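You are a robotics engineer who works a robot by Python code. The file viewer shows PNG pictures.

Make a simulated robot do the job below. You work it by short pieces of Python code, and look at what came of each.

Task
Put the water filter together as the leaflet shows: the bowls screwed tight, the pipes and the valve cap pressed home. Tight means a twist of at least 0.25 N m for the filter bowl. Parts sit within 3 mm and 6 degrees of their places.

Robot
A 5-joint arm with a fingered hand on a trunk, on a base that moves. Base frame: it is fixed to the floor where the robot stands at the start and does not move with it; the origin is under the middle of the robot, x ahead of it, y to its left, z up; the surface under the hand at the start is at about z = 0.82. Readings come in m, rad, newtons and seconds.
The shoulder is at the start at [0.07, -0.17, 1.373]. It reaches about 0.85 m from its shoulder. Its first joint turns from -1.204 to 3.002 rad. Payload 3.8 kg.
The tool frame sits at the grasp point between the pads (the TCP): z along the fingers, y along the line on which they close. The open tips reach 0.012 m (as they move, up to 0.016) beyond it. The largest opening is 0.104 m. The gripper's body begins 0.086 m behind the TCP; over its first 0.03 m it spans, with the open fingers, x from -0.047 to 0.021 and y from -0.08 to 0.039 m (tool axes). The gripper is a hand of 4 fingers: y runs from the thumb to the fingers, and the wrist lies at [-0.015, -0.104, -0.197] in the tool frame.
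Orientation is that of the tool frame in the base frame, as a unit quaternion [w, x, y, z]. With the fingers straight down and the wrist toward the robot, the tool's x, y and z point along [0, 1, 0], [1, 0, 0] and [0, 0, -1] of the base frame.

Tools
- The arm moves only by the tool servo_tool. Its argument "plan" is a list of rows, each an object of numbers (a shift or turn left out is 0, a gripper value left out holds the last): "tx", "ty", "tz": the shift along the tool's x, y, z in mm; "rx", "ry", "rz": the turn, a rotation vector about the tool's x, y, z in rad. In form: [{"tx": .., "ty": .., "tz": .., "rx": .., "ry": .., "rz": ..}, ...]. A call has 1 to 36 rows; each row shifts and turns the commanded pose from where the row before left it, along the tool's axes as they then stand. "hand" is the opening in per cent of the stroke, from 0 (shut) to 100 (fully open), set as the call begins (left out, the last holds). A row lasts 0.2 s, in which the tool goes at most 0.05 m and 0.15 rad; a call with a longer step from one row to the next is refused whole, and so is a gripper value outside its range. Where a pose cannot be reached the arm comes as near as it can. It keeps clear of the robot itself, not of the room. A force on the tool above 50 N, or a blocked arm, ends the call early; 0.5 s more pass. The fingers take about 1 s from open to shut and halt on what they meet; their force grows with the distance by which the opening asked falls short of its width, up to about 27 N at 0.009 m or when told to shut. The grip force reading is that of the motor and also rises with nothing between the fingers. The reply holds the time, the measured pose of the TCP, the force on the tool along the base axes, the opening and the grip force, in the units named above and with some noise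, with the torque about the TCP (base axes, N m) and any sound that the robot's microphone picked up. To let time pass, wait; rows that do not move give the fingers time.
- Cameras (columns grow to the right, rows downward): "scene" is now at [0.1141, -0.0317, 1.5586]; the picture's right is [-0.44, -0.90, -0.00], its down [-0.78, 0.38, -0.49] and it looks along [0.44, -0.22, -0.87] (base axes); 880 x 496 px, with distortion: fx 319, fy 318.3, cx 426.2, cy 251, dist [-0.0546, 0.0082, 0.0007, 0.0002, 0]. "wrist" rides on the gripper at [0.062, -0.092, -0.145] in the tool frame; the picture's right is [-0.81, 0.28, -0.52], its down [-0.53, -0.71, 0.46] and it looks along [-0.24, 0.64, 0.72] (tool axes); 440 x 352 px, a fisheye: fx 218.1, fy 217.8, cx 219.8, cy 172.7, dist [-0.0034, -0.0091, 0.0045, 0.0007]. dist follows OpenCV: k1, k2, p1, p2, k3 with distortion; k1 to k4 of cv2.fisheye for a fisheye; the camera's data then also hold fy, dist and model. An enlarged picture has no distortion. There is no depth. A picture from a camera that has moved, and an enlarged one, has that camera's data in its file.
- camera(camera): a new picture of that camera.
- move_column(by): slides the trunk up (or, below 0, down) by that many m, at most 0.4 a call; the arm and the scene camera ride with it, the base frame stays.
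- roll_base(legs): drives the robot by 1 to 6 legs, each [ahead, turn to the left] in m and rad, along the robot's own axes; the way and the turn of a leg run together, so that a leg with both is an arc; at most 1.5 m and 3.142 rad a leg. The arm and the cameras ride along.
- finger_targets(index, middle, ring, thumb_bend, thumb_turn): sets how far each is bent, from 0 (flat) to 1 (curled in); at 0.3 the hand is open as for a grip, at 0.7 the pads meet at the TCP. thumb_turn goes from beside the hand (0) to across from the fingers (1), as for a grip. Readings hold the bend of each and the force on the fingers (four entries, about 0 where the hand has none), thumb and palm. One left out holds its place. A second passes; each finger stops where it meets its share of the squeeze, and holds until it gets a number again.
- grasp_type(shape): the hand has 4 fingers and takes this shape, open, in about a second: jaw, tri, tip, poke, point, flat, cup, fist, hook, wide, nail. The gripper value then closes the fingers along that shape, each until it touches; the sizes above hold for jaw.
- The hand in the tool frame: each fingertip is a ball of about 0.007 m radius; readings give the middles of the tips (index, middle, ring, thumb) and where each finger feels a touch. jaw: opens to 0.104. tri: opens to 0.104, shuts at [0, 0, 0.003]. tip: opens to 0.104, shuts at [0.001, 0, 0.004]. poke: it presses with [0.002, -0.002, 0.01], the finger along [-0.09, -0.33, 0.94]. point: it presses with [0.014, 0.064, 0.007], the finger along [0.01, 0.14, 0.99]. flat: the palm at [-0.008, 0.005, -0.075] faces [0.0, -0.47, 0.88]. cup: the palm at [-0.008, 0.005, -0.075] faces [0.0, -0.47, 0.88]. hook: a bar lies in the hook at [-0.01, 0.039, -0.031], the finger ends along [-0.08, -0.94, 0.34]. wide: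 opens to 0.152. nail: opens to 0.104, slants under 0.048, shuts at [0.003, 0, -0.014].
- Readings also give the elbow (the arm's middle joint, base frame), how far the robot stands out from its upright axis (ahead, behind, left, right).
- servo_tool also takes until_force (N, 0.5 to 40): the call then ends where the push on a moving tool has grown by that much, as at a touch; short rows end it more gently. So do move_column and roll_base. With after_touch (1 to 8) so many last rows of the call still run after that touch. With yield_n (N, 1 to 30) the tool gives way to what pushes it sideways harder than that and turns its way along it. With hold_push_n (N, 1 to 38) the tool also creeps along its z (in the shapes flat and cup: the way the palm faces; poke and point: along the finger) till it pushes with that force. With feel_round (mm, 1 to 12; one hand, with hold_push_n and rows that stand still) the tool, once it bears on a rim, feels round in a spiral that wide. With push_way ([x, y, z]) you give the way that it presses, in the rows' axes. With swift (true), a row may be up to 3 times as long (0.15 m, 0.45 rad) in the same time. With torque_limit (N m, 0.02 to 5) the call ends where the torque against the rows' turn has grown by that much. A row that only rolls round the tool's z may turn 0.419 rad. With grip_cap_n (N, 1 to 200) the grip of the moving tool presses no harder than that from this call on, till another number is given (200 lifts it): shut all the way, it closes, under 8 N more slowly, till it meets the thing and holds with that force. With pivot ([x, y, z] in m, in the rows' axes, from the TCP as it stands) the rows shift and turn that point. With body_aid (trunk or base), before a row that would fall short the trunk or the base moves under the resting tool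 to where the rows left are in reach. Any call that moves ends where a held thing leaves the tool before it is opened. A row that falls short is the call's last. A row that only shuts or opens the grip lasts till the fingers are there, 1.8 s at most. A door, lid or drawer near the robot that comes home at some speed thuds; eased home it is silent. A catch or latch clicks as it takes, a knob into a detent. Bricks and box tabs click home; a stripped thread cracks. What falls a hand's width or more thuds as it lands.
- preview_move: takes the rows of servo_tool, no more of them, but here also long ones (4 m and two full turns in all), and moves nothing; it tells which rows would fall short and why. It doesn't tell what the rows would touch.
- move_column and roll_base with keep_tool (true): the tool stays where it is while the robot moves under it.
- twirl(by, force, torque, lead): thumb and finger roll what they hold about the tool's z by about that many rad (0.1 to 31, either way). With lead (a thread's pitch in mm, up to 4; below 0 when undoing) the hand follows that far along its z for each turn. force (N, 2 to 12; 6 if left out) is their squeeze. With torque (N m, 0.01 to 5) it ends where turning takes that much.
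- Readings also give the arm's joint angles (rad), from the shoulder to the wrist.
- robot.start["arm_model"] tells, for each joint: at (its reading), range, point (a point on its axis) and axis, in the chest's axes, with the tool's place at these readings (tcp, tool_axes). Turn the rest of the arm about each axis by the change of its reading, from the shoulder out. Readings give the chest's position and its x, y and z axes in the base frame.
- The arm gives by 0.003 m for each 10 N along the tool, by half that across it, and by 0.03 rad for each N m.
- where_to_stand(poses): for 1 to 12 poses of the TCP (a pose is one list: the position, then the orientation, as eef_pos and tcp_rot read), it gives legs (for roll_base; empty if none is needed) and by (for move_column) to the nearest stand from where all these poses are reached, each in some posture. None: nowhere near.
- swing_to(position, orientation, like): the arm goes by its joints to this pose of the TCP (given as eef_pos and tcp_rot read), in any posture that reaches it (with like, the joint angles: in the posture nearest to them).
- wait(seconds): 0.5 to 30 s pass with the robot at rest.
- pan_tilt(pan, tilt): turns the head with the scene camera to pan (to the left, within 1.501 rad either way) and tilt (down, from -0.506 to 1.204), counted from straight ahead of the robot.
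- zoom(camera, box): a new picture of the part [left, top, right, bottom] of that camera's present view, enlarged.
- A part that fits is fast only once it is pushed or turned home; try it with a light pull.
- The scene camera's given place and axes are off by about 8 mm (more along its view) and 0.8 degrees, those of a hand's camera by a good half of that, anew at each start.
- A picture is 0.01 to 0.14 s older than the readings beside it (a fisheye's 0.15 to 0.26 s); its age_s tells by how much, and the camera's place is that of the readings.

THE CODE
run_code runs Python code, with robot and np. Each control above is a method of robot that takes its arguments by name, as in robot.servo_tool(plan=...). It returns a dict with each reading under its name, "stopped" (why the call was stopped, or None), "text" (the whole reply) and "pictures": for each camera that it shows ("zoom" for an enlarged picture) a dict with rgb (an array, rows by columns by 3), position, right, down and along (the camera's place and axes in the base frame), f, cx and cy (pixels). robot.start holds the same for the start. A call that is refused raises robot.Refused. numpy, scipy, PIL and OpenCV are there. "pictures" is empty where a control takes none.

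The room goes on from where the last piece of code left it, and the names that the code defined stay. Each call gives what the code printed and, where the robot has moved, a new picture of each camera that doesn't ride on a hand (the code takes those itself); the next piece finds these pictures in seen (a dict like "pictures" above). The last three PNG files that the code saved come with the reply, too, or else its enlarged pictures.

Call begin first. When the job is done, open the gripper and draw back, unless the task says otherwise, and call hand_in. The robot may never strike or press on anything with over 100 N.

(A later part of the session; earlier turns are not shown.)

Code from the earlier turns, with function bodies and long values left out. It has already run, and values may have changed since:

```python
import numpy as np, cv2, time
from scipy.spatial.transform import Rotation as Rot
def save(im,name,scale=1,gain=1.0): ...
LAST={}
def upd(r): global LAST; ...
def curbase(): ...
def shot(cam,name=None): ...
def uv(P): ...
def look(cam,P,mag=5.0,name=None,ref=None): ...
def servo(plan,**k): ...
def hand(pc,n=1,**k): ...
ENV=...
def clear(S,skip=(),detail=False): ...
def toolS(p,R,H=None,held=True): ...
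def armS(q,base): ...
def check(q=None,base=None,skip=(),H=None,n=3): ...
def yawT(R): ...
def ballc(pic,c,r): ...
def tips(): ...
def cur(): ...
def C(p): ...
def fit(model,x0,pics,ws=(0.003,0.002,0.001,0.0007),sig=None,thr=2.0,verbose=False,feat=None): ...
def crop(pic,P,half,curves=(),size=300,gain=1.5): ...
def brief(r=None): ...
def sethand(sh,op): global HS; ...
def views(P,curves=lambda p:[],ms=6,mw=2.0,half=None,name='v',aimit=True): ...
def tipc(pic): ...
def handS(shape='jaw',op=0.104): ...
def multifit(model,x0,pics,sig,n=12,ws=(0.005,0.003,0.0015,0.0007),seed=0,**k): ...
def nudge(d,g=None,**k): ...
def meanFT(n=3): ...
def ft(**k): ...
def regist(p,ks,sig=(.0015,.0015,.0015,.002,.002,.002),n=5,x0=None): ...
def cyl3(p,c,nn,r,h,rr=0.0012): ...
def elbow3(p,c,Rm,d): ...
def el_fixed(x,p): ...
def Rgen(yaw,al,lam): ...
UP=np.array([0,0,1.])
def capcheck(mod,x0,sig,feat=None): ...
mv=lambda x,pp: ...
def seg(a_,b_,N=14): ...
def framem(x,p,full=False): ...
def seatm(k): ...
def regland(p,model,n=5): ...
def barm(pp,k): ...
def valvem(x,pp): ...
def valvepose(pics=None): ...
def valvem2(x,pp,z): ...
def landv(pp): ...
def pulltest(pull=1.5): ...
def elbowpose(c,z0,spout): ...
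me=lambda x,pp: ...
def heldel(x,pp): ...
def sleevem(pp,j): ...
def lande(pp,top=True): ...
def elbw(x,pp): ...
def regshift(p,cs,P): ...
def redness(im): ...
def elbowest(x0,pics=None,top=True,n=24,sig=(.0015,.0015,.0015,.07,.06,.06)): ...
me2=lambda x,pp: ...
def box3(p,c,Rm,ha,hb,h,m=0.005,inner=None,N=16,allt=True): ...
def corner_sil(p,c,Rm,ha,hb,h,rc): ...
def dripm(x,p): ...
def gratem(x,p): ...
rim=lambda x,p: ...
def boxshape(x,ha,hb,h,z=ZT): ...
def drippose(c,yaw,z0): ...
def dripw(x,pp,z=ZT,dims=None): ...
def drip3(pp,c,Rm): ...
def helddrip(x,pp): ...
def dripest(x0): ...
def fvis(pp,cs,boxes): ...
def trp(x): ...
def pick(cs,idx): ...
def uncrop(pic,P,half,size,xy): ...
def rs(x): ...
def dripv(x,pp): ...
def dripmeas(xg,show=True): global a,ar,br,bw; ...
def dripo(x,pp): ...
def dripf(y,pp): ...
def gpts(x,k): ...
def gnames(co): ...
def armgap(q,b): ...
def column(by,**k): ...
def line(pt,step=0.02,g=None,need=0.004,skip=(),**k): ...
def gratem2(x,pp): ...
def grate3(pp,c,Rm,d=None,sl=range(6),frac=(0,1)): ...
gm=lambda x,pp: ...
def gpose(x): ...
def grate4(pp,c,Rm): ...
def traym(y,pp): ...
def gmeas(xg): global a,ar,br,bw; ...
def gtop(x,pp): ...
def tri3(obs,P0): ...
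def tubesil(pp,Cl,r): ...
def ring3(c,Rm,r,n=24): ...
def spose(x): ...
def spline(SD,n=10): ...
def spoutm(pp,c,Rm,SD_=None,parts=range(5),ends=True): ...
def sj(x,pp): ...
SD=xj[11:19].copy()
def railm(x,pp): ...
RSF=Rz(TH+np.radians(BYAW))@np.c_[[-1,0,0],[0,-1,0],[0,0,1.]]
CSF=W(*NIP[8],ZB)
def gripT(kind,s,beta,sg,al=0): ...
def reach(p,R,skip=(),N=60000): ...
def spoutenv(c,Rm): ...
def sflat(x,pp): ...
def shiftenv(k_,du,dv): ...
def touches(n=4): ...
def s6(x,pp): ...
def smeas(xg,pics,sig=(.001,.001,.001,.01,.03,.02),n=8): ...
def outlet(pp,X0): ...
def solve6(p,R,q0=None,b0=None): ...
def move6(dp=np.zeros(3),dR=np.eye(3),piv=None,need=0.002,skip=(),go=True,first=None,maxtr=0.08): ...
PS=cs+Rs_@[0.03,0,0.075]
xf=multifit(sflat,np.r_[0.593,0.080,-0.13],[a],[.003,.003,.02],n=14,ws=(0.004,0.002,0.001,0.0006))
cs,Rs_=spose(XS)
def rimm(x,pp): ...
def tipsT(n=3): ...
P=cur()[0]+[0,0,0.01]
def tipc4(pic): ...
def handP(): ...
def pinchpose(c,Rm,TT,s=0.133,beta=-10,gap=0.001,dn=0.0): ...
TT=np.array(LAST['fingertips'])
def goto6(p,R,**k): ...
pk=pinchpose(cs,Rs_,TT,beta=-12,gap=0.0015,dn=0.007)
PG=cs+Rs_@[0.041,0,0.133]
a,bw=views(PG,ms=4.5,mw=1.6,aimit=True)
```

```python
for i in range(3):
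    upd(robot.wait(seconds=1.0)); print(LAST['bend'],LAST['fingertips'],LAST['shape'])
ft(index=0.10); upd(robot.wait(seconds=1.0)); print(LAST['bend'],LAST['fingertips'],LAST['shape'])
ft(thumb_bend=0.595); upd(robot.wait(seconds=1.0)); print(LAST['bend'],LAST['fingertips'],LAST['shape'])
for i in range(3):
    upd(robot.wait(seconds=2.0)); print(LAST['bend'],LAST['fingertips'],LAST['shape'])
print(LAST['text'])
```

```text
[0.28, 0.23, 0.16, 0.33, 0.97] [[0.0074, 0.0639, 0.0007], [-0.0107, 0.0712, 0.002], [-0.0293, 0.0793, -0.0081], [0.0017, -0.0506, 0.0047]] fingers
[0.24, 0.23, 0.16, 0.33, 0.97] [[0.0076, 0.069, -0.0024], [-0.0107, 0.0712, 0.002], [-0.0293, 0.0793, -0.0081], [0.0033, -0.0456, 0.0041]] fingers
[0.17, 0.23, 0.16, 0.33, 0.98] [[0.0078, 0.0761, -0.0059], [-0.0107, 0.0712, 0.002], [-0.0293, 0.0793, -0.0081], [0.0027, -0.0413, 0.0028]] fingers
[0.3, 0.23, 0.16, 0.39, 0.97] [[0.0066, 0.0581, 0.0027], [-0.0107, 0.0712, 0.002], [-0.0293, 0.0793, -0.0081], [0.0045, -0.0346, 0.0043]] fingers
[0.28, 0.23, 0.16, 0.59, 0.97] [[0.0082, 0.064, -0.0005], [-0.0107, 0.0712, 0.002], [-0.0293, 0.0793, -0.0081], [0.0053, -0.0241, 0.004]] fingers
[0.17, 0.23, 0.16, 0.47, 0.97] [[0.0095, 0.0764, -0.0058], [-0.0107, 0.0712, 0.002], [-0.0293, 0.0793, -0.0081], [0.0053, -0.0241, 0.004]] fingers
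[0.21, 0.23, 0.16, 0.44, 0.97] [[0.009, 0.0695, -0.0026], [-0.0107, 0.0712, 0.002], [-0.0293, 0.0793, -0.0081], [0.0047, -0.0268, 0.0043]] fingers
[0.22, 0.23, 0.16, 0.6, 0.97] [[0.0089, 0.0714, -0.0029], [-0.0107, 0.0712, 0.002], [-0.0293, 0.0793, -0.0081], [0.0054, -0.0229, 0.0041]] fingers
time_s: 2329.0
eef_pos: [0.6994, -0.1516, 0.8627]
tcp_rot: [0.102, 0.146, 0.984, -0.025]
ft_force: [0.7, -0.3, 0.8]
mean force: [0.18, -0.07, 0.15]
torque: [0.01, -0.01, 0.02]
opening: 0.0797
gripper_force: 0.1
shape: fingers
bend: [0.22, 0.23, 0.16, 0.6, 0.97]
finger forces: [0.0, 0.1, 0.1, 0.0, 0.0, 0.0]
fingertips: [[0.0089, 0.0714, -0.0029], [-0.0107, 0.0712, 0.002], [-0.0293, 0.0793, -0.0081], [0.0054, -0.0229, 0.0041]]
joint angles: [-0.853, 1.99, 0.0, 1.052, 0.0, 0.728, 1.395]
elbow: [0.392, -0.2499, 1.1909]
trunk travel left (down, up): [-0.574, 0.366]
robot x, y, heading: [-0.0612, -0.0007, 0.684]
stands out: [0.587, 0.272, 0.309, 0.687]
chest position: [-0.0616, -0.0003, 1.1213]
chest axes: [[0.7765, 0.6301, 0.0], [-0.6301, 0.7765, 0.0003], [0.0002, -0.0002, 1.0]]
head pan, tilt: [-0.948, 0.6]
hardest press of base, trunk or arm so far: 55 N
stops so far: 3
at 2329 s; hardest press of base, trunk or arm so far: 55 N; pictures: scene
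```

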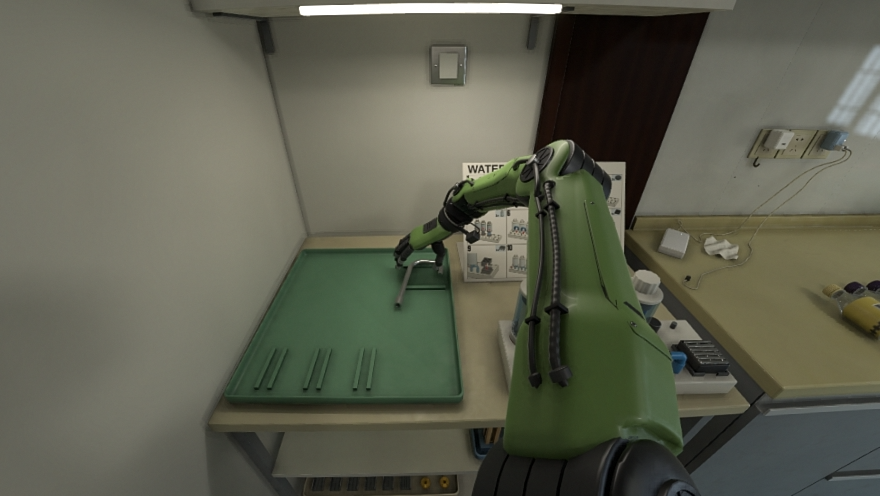

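```python
column(0.07); P=cur()[0]+[0,0,0.015]; ims=[]
for sh,pc in (('tri',92),('wide',62)):
    upd(robot.grasp_type(shape=sh)); hand(pc,4); upd(robot.wait(seconds=0.5)); print(sh,LAST['opening'],LAST['fingertips'])
    a=C(look('scene',P,4,'t_')); ims.append(crop(a,P,0.085,tipc4(a),750,2.6))
save(np.hstack(ims),'v.png')
sethand('tri',0.104)
for beta in (10,15,20,25,30,40,50):
    t_,Rt=gripT('C',0.133,beta,-1,0); pl=(CSF+RSF@t_,RSF@Rt); print(beta,clear(toolS(*pl,handS('tri',0.094),False),(),2))
```

```text
tri 0.0947 [[0.0079, 0.0555, 0.0046], [-0.0095, 0.0555, 0.0043], [-0.0257, -0.007, -0.0556], [-0.0004, -0.0563, 0.0037]]
wide 0.0942 [[0.0062, 0.0541, 0.0041], [-0.0117, 0.0542, 0.0026], [-0.0282, 0.0551, 0.0004], [-0.0002, -0.0549, 0.003]]
10 [('bowl2', -0.0062), ('cap1', 0.0143)]
15 [('bowl2', -0.005), ('cap1', 0.0213)]
20 [('bowl2', -0.001), ('cap1', 0.0287)]
25 [('bowl2', 0.0063), ('cap1', 0.0362)]
30 [('bowl2', 0.0146), ('cap1', 0.0438)]
40 [('bowl2', 0.0299), ('cap1', 0.0581)]
50 [('bowl2', 0.0446), ('cap1', 0.0705)]
at 2339 s; hardest press of base, trunk or arm so far: 55 N; pictures: scene, v.png
```

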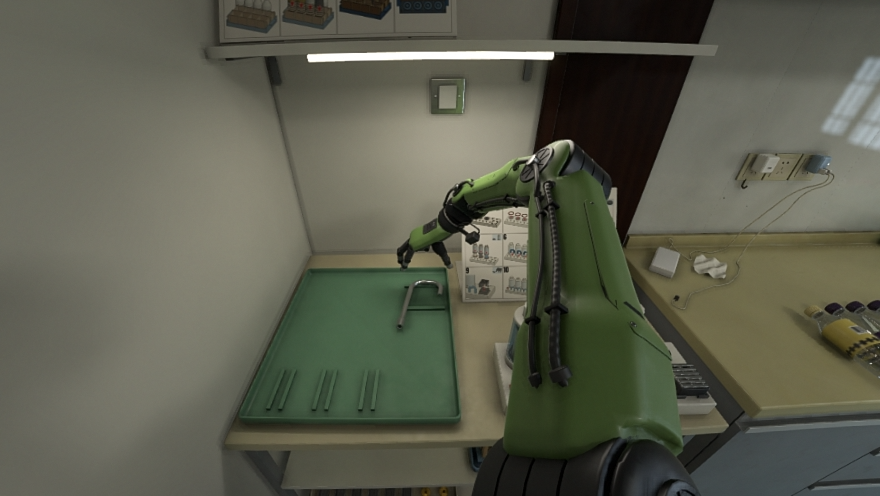

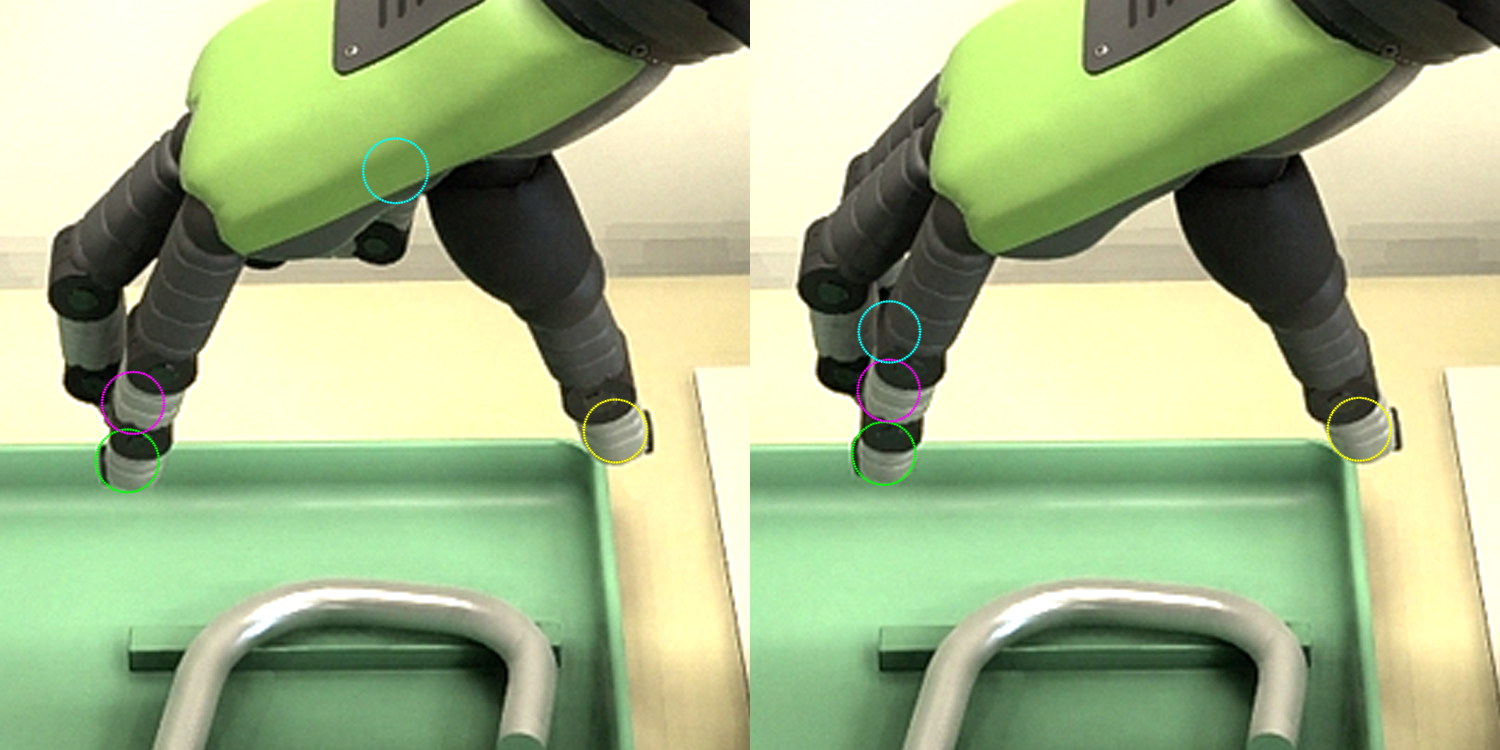

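```python
HS=handS('tri',0.104); TT=np.array(LAST['fingertips']); print(TT)
def pinchpose(c,Rm,s=0.133,beta=-3,gap=0.001,dn=0.0,yt=-0.0595):
    _,Rt=gripT('C',s,beta,-1,0); R=Rm@Rt
    th=c+Rm@[SD[4]+SD[0]+0.007+gap,0,s]+[0,0,dn]; return th-R@[0,yt,0.003],R
pk=pinchpose(cs,Rs_,beta=-8,gap=0.001,dn=0.007)
zz=cur()[0][2]-pk[0][2]
goto6(pk[0]+[0,0,zz],pk[1],need=0.008); goto6(pk[0]+[0,0,zz],pk[1],need=0.008); brief()
column(pk[0][2]+0.012-cur()[0][2],until_force=3); meanFT(2)
column(pk[0][2]-cur()[0][2],until_force=2); meanFT(2); brief(); print(uv(pk[0]),check())
a,bw=views(PG,ms=4.5,mw=1.6,aimit=True)
save(np.hstack([crop(a,PG,0.075,sflat(xf,a)+tipc(a),800,2.2),crop(bw,PG,0.075,sflat(xf,bw)+tipc(bw),800,2.)]),'v.png')
print([(Rs_.T@(t_-cs)).round(4) for t_ in tips()])
```

```text
[[ 0.0087  0.0591  0.0034]
 [-0.0091  0.0589  0.0039]
 [-0.0253 -0.0066 -0.055 ]
 [-0.0002 -0.0587  0.0021]]
move6 dq [ 0.006  0.03  -0.038  0.026  0.17 ] trunk -0.0188 res 0.0 [('leaflet', 0.0378)] [('leaflet', 0.0806)]
move6 dq [ 0.002 -0.002  0.005 -0.012 -0.001] trunk -0.0010 res 0.0 [('leaflet', 0.0368)] [('leaflet', 0.0807)]
stop: None | uvz [0.7212 0.0284 0.9295] zT [ 0.133 -0.025 -0.991] yaw 79.9 F [0.2, -0.9, -0.6] T [-0.02, -0.06, -0.02] op 0.1031 g 0.1 ff [0.0, 0.1, 0.1, 0.1, 0.0] q [-0.85  2.03  1.01  0.76  1.58] u -0.059 v -0.013 hd 53.1 z 1.169
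stop: None | uvz [0.7203 0.028  0.8473] zT [ 0.135 -0.028 -0.991] yaw 79.7 F [0.23, 0.04, 0.24] T [-0.01, -0.01, -0.01] op 0.103 g 0.1 ff [0.1, 0.2, 0.1, 0.1, 0.1] q [-0.85  2.02  1.02  0.74  1.57] u -0.060 v -0.013 hd 53.1 z 1.091
[0.7196 0.0285 0.848 ] {'hand': [('spout', -0.0049), ('trayrim', 0.007), ('srails', 0.0116)], 'arm': [('leaflet', 0.0343), ('bowl1', 0.0636)], 'body': [('table', 0.0977)]}
[array([-0.0223, -0.0047,  0.1259]), array([-0.0219, -0.0066,  0.1436]), array([ 0.0434, -0.0674,  0.1509]), array([ 0.0956, -0.0075,  0.1334])]
at 2351 s; hardest press of base, trunk or arm so far: 55 N; pictures: scene, v.png
```

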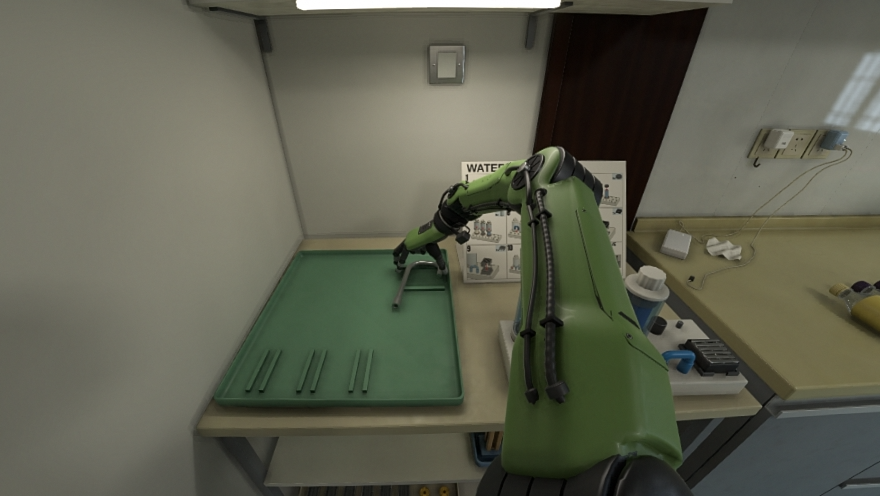

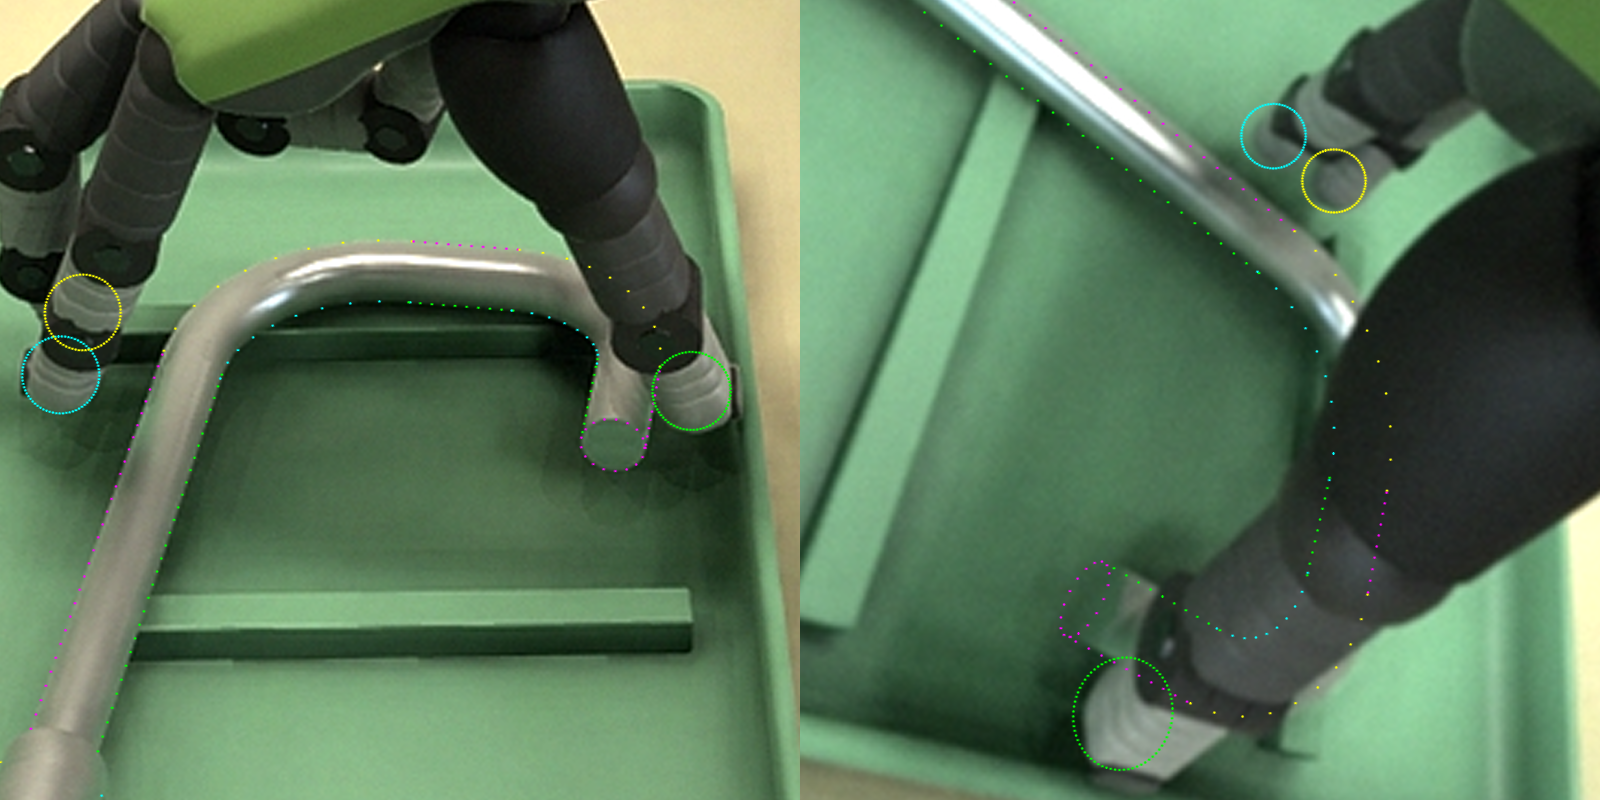

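```python
d_=-Rs_[:,0]*0.0085
r=line(cur()[0]+d_,g=cur()[1].T@UP,need=None,step=0.003,until_force=3); print(r['stopped']); brief()
a,bw=views(PS,ms=3.5,mw=1.6,aimit=False)
def sflat2(x,pp): return spoutm(pp,*spose(np.r_[x[0],x[1],0.838,x[2],0,0]),parts=(0,1,2))
xf=multifit(sflat2,xf+np.r_[0,-0.002,0.05],[a],[.002,.003,.02],n=14,ws=(0.004,0.002,0.001,0.0006)); print(xf.round(4),np.degrees(xf[2]),fit.info)
XS=np.r_[xf[0],xf[1],0.838,xf[2],0,0]; cs,Rs_=spose(XS); ENV['spout']=spoutenv(cs,Rs_)
print(uv(cs+Rs_@[0.082,0,0.133]))
save(np.hstack([crop(a,PS,0.11,sflat(xf,a)+tipc(a),800,2.2),crop(bw,PS,0.11,sflat(xf,bw)+tipc(bw),800,2.)]),'v.png')
print([(Rs_.T@(t_-cs)).round(4) for t_ in tips()])
for beta in (3,0,-3,-6):
    pk=pinchpose(cs,Rs_,beta=beta,gap=0.001,dn=-0.001,yt=-0.0565)
    q,dt,res=solve6(*pk); b1=curbase(); b1[3]+=dt; print(beta,clear(toolS(*pk),('spout',),3),q.round(2),round(b1[3],3),np.abs(res).max().round(3),clear(armS(q,b1)[0],(),2))
```

```text
None
stop: None | uvz [0.723  0.037  0.8485] zT [ 0.134 -0.028 -0.991] yaw 77.8 F [-0.8, -0.3, -0.9] T [0.01, 0.0, 0.03] op 0.1031 g 0.0 ff [0.0, 0.0, 0.0, 0.0, 0.2] q [-0.85  2.04  1.03  0.71  1.62] u -0.060 v -0.013 hd 53.0 z 1.089
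[ 0.5945  0.0908 -0.1574] -9.020979852375476 inl 0.72 med 0.14mm
[ 0.713 -0.011  0.838]
[array([-0.0265, -0.006 ,  0.1305]), array([-0.0253, -0.0079,  0.1481]), array([ 0.0406, -0.0684,  0.1525]), array([ 0.0931, -0.0079,  0.1325])]
3 [('leaflet', -0.0035), ('trayrim', 0.003), ('srails', 0.0082)] [-0.79  2.15  0.64  1.29  1.8 ] 0.937 0.405 [('bowl1', -0.0019), ('leaflet', 0.0037)]
0 [('leaflet', 0.0028), ('trayrim', 0.003), ('srails', 0.0083)] [-0.8   2.12  0.71  1.2   1.75] 0.966 0.0 [('leaflet', 0.0049), ('bowl1', 0.006)]
-3 [('trayrim', 0.003), ('srails', 0.0084), ('table', 0.0086)] [-0.83  2.07  0.87  0.98  1.66] 1.03 0.0 [('leaflet', 0.0142), ('bowl1', 0.033)]
-6 [('trayrim', 0.003), ('table', 0.0082), ('srails', 0.0085)] [-0.84  2.04  0.96  0.85  1.59] 1.062 0.0 [('leaflet', 0.0235), ('bowl1', 0.0496)]
at 2352 s; hardest press of base, trunk or arm so far: 55 N; pictures: scene, v.png
```

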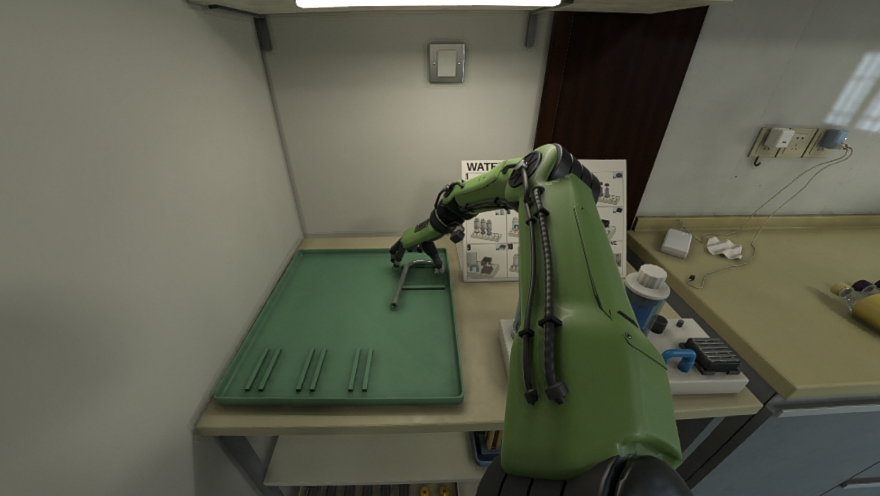

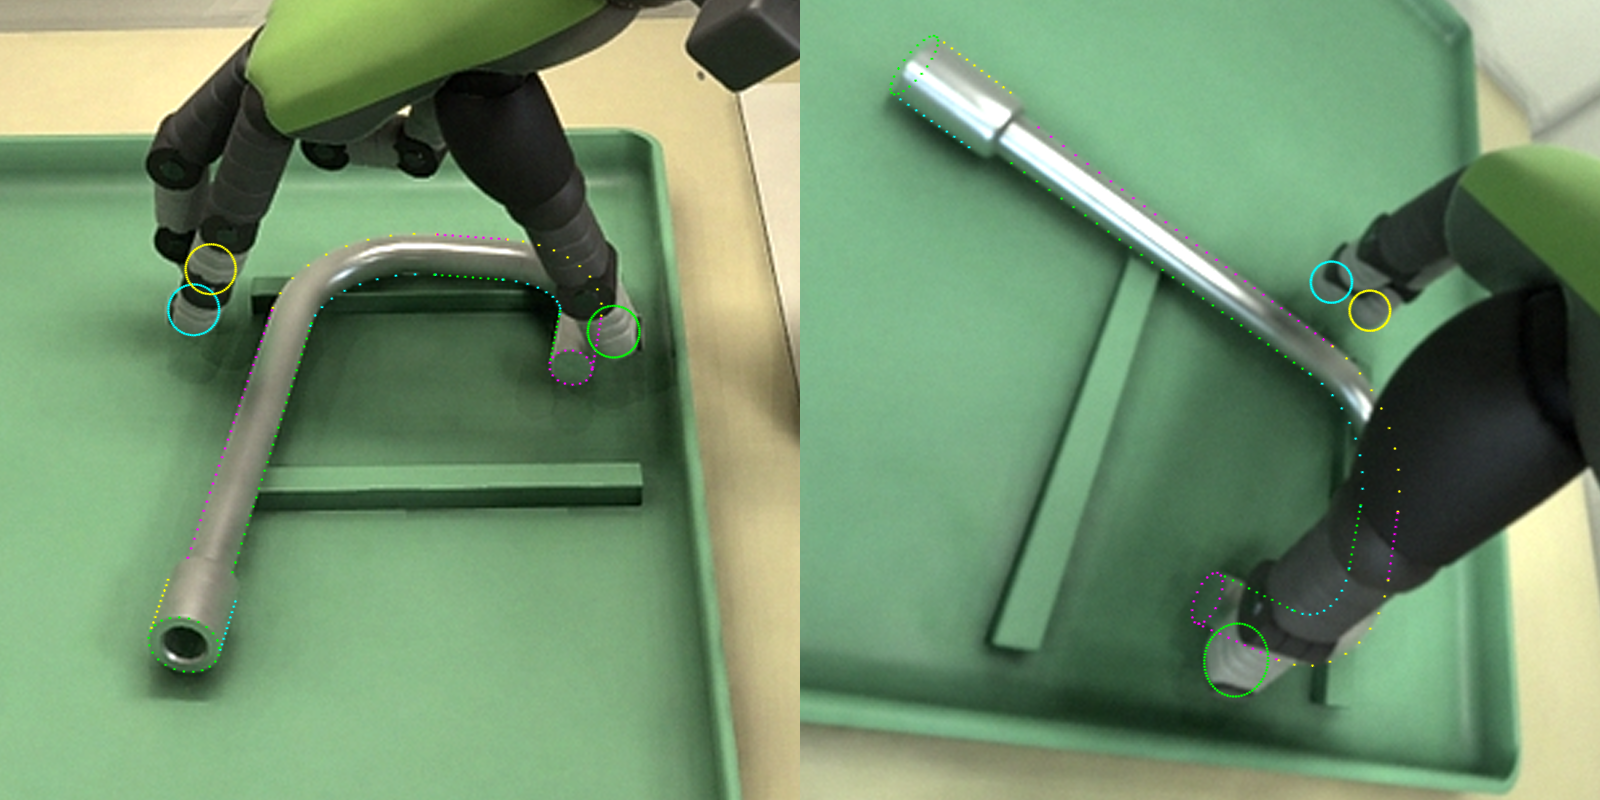

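```python
column(0.03); hand(97,3); HS=handS('tri',0.10); print(LAST['fingertips'])
pk=pinchpose(cs,Rs_,s=0.132,beta=-5.5,gap=0.0035,dn=-0.001,yt=LAST['fingertips'][3][1])
column(0.03); zz=cur()[0][2]-pk[0][2]
goto6(pk[0]+[0,0,zz],pk[1],need=0.006); goto6(pk[0]+[0,0,zz],pk[1],need=0.006); brief()
column(pk[0][2]+0.015-cur()[0][2],until_force=3); meanFT(2); brief(); print([(Rs_.T@(t_-cs)).round(4) for t_ in tips()])
PG=cs+Rs_@[0.041,0,0.133]
a,bw=views(PG,ms=4.5,mw=1.6,aimit=True)
save(np.hstack([crop(a,PG,0.075,sflat(xf,a)+tipc(a),800,2.2),crop(bw,PG,0.075,sflat(xf,bw)+tipc(bw),800,2.)]),'v.png')
```

```text
[[0.0087, 0.0567, 0.0024], [-0.009, 0.0569, 0.0038], [-0.0255, -0.0065, -0.056], [0.0001, -0.0581, 0.0016]]
move6 dq [ 0.008  0.004 -0.066  0.134 -0.015] trunk -0.0167 res 0.0 [('leaflet', 0.0383)] [('leaflet', 0.0612)]
move6 dq [ 0.002  0.002 -0.014  0.018  0.008] trunk -0.0086 res 0.0 [('leaflet', 0.0378)] [('leaflet', 0.0584)]
stop: None | uvz [0.7178 0.0288 0.9041] zT [ 0.091 -0.016 -0.996] yaw 80.8 F [-0.6, 0.0, -0.3] T [-0.01, -0.02, 0.01] op 0.0963 g 0.0 ff [0.1, 0.0, 0.1, 0.0, 0.1] q [-0.84  2.04  0.96  0.86  1.61] u -0.059 v -0.015 hd 53.1 z 1.127
stop: None | uvz [0.7187 0.0283 0.855 ] zT [ 0.093 -0.014 -0.996] yaw 80.7 F [-0.17, -0.07, 0.09] T [0.0, 0.03, 0.02] op 0.0963 g 0.1 ff [0.1, 0.0, 0.1, 0.0, 0.1] q [-0.84  2.04  0.96  0.86  1.61] u -0.060 v -0.016 hd 53.1 z 1.077
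[array([-0.0145, -0.0139,  0.1243]), array([-0.0146, -0.0141,  0.1421]), array([ 0.0489, -0.0751,  0.1526]), array([ 0.1004, -0.0153,  0.1322])]
at 2364 s; hardest press of base, trunk or arm so far: 55 N; pictures: scene, v.png
```

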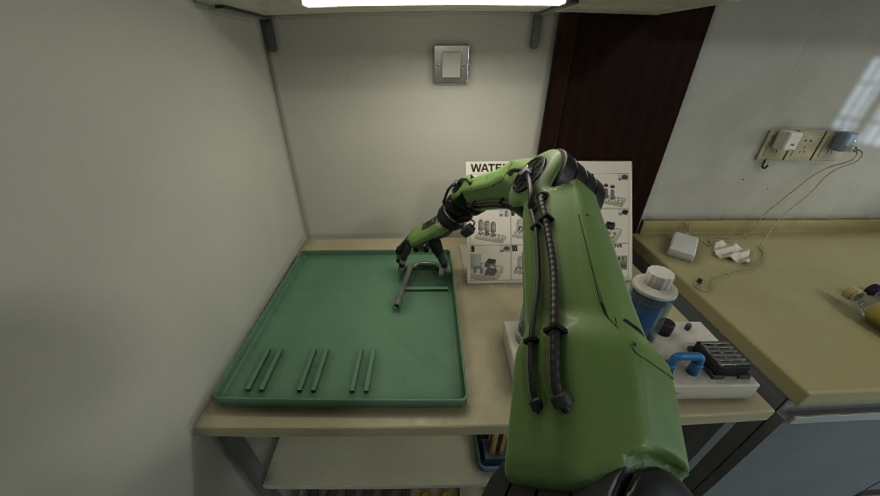

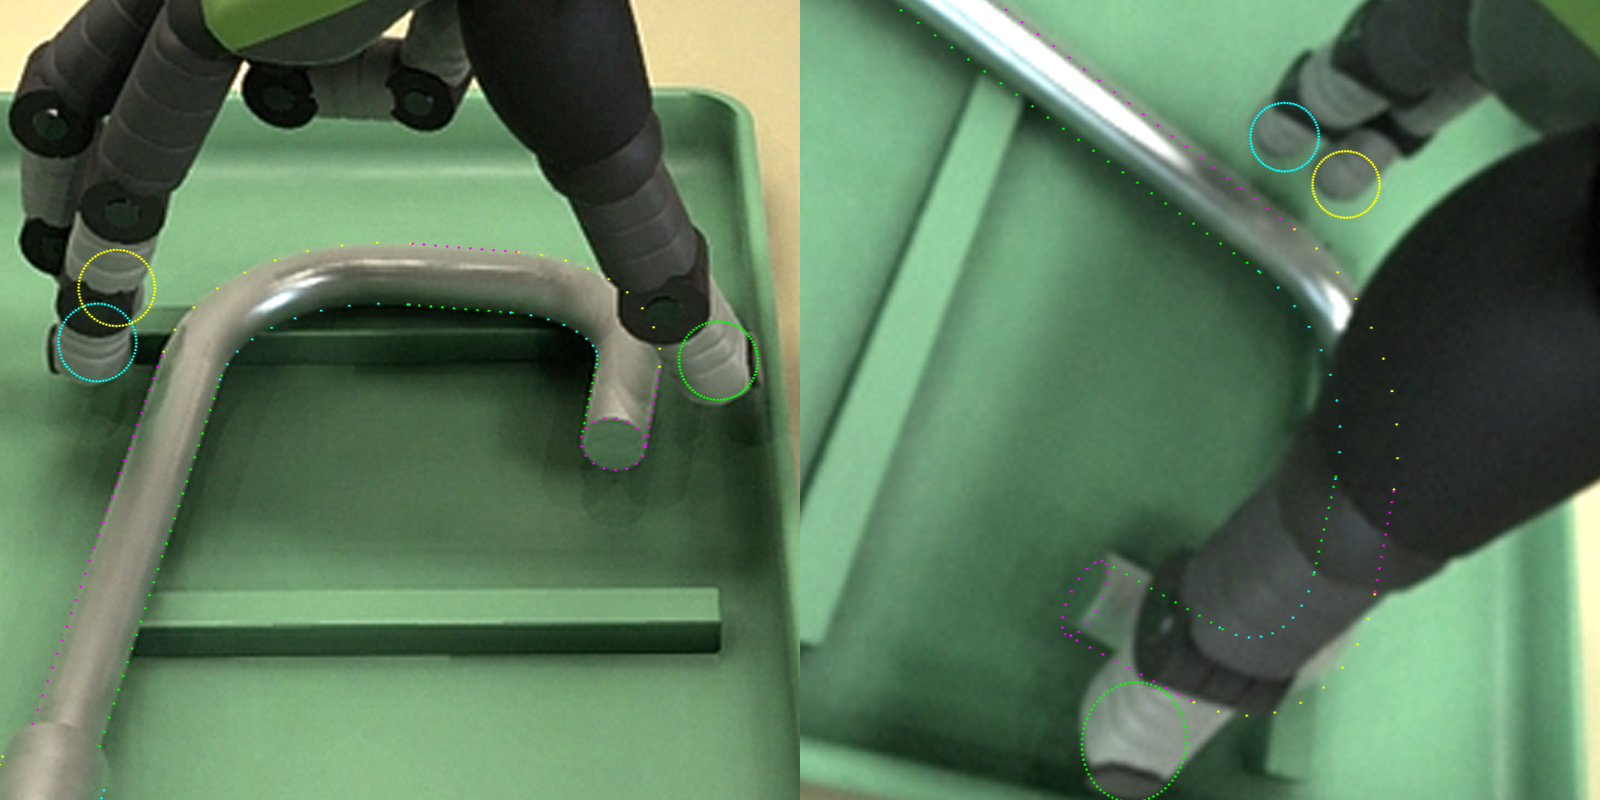

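```python
nudge([0,0.001,0])
r=column(-0.008,until_force=2); r=column(pk[0][2]-cur()[0][2],until_force=2); meanFT(2); brief(); print([(Rs_.T@(t_-cs)).round(4) for t_ in tips()])
servo([{}]*8,hand=0,grip_cap_n=4); touches(2); print([(Rs_.T@(t_-cs)).round(4) for t_ in tips()])
a,bw=views(PG,ms=4.5,mw=1.6,aimit=False)
save(np.hstack([crop(a,PG,0.075,sflat(xf,a)+tipc(a),800,2.2),crop(bw,PG,0.075,sflat(xf,bw)+tipc(bw),800,2.)]),'v.png')
```

```text
stop: None | uvz [0.7184 0.0298 0.8385] zT [ 0.093 -0.016 -0.996] yaw 80.8 F [-0.17, -0.1, -0.09] T [-0.01, 0.02, 0.02] op 0.0963 g 0.1 ff [0.0, 0.0, 0.0, 0.0, 0.1] q [-0.84  2.04  0.96  0.86  1.61] u -0.059 v -0.015 hd 53.1 z 1.059
[array([-0.0159,  0.0028,  0.1237]), array([-0.016 ,  0.0025,  0.1415]), array([ 0.0474, -0.0587,  0.1521]), array([0.099 , 0.001 , 0.1318])]
touch [[9.5, 44.7, -1.0], [-8.8, 45.1, 2.1], [nan, nan, nan], [0.2, -47.0, -0.8]] ff [2.4 1.  0.  0.  3.3] op 0.0898
tips [[8.8, 50.3, 4.1], [-9.5, 51.0, 4.1], [-25.1, -5.9, -61.9], [-0.7, -55.0, 2.9]]
[array([-0.0095,  0.0047,  0.1238]), array([-0.0101,  0.0029,  0.142 ]), array([ 0.0468, -0.0643,  0.1511]), array([0.0959, 0.0025, 0.1327])]
at 2371 s; hardest press of base, trunk or arm so far: 55 N; pictures: scene, v.png
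```

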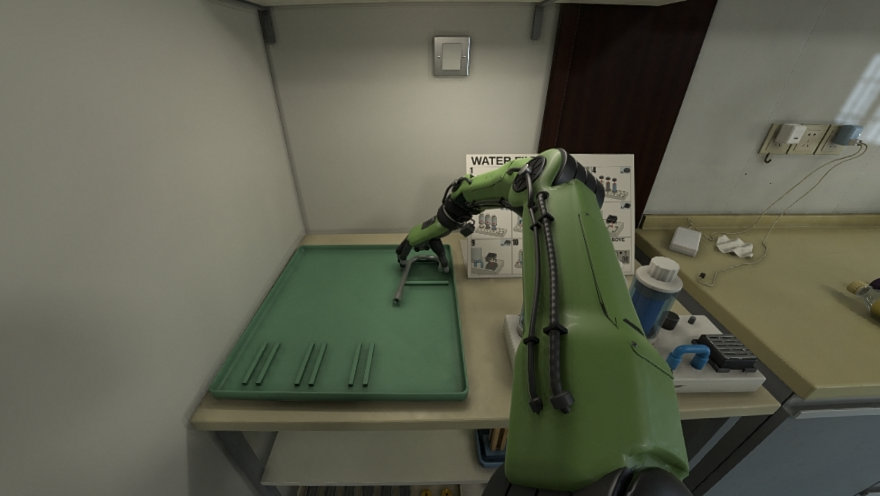

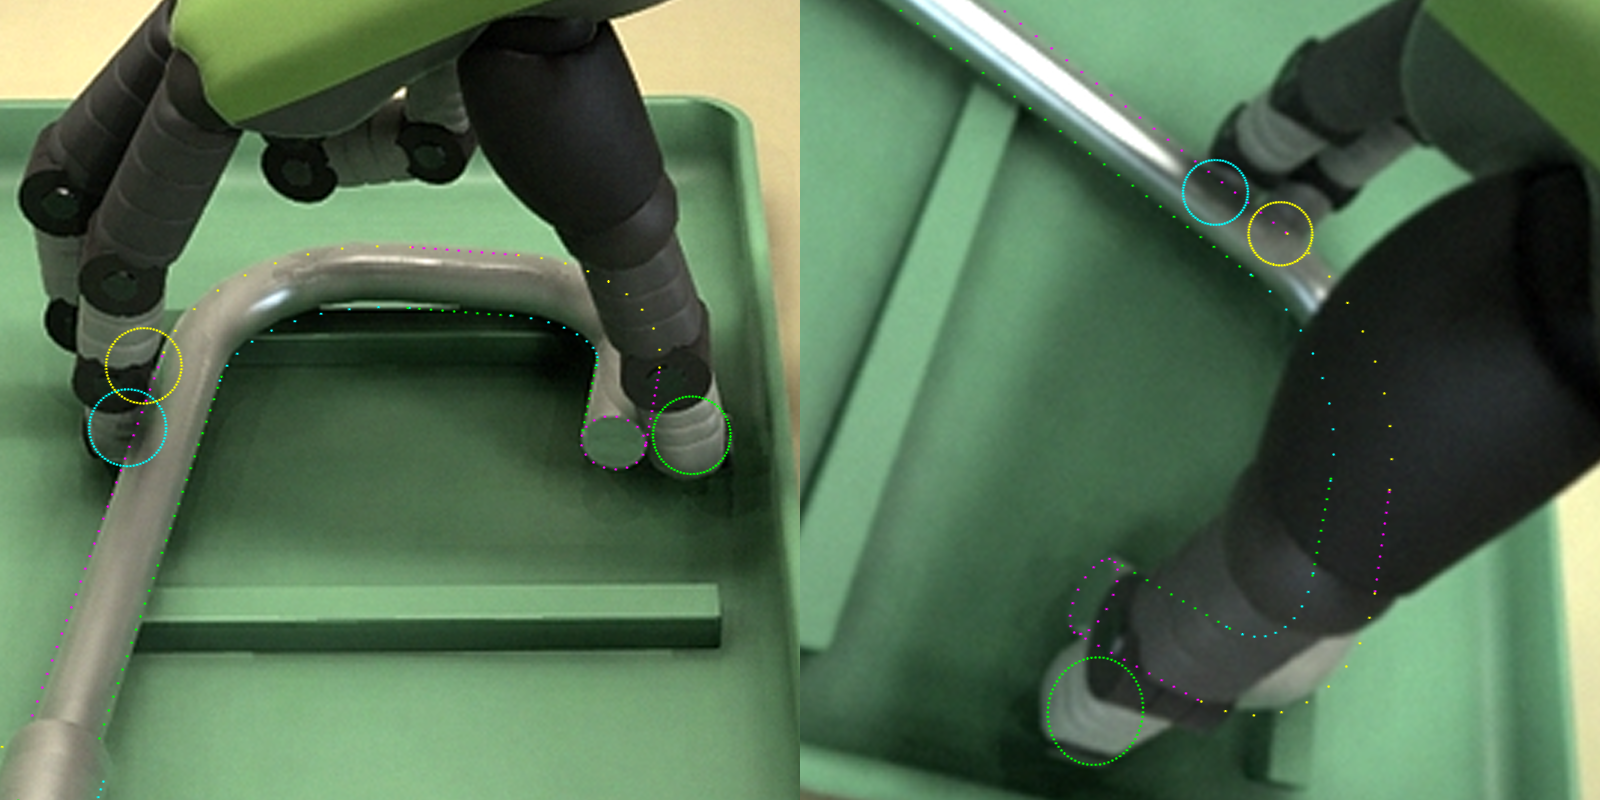

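```python
ims=[]; PS=cs+Rs_@[0.04,0,0.085]+[0,0,0.02]; ref_=shot('scene')
for i in range(3):
    r=column(0.012); F,T=meanFT(2); print(LAST['time_s'],uv(cur()[0]).round(4),F.round(2),LAST['opening'],LAST['finger forces'][:5],LAST.get('touch'))
    pp=C(look('scene',PS,3.2,'t_')); wp=C(look('wrist',PS,1.0,'t_w')); ims.append(np.vstack([crop(pp,PS,0.115,(),500,2.2),crop(wp,PS,0.12,(),500,2.)]))
save(np.hstack(ims),'v.png')
```

```text
2372.8 [0.7195 0.0312 0.8499] [ 0.42  0.   -0.72] 0.0897 [2.4, 0.8, 0.0, 0.1, 3.2] [[0.0093, 0.0445, -0.0004], [-0.0088, 0.0452, 0.0009], None, [-0.0002, -0.0479, -0.0014]]
2374.7 [0.7209 0.0307 0.8618] [-0.12  0.07 -0.64] 0.0897 [2.4, 0.8, 0.0, 0.0, 3.2] [[0.0089, 0.0452, -0.0004], [-0.0088, 0.0441, 0.0008], None, [0.0, -0.0474, -0.0009]]
2376.6 [0.7192 0.0304 0.8757] [ 0.07  0.14 -0.64] 0.0897 [2.4, 0.8, 0.0, 0.0, 3.2] [[0.0089, 0.0448, -0.001], [-0.0102, 0.045, 0.0005], None, [-0.0001, -0.0479, -0.0011]]
at 2377 s; hardest press of base, trunk or arm so far: 55 N; pictures: scene, v.png
```

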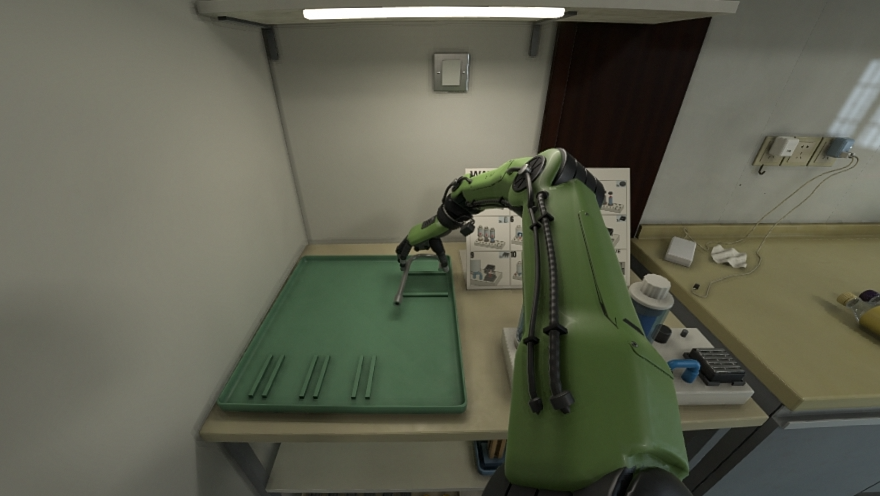

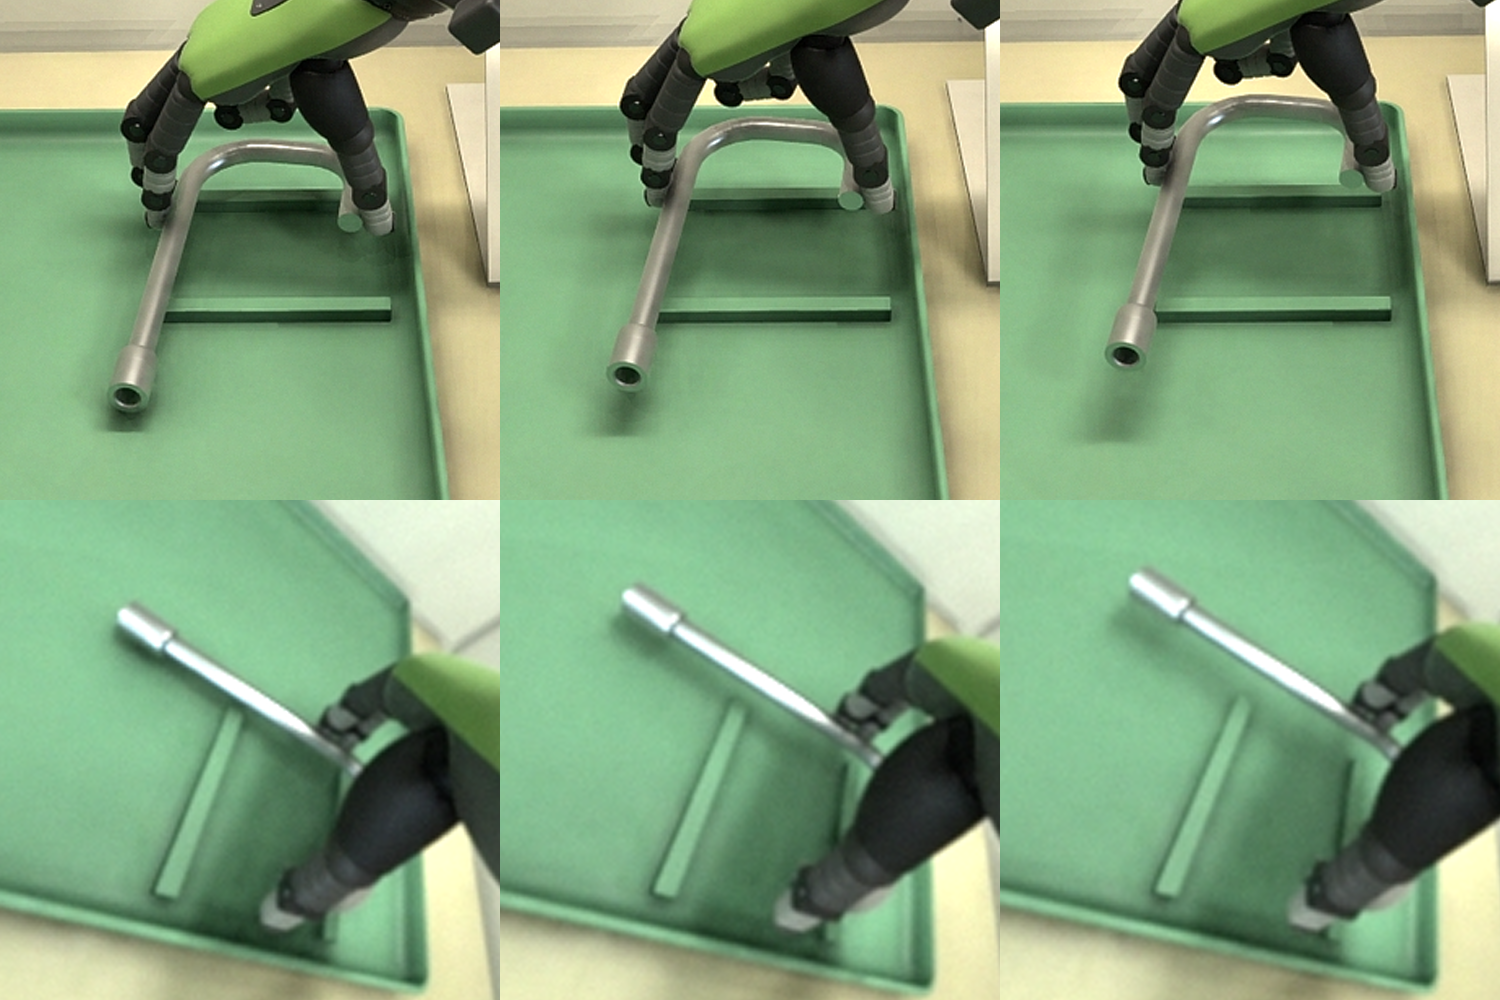

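```python
ims=[]
for N_ in (2.6,2.0,1.6):
    servo([{}]*10,hand=0,grip_cap_n=N_); print(N_,LAST['time_s'],LAST['opening'],LAST['finger forces'][:5],LAST.get('touch'))
    pp=C(look('scene',PS,3.2,'t_')); wp=C(look('wrist',PS,1.0,'t_w')); ims.append(np.vstack([crop(pp,PS,0.115,(),500,2.2),crop(wp,PS,0.12,(),500,2.)]))
    t_=LAST.get('touch')
    if t_ is None or t_[3] is None or t_[3][2]>0.002 or (t_[0] and t_[0][2]>0.002): break
save(np.hstack(ims),'v.png')
```

```text
2.6 2378.6 0.0905 [2.2, 0.0, 0.1, 0.0, 2.1] [[0.0089, 0.0447, -0.0012], None, None, [0.0003, -0.0472, -0.0003]]
2.0 2380.7 0.0906 [1.6, 0.0, 0.0, 0.1, 1.6] [[0.0093, 0.0457, -0.0005], None, None, [0.0004, -0.0486, 0.0002]]
1.6 2382.8 0.0901 [1.4, 0.0, 0.0, 0.0, 1.3] [[0.0092, 0.0449, -0.0003], None, None, [0.0003, -0.048, -0.0006]]
at 2383 s; hardest press of base, trunk or arm so far: 55 N; pictures: scene, v.png
```

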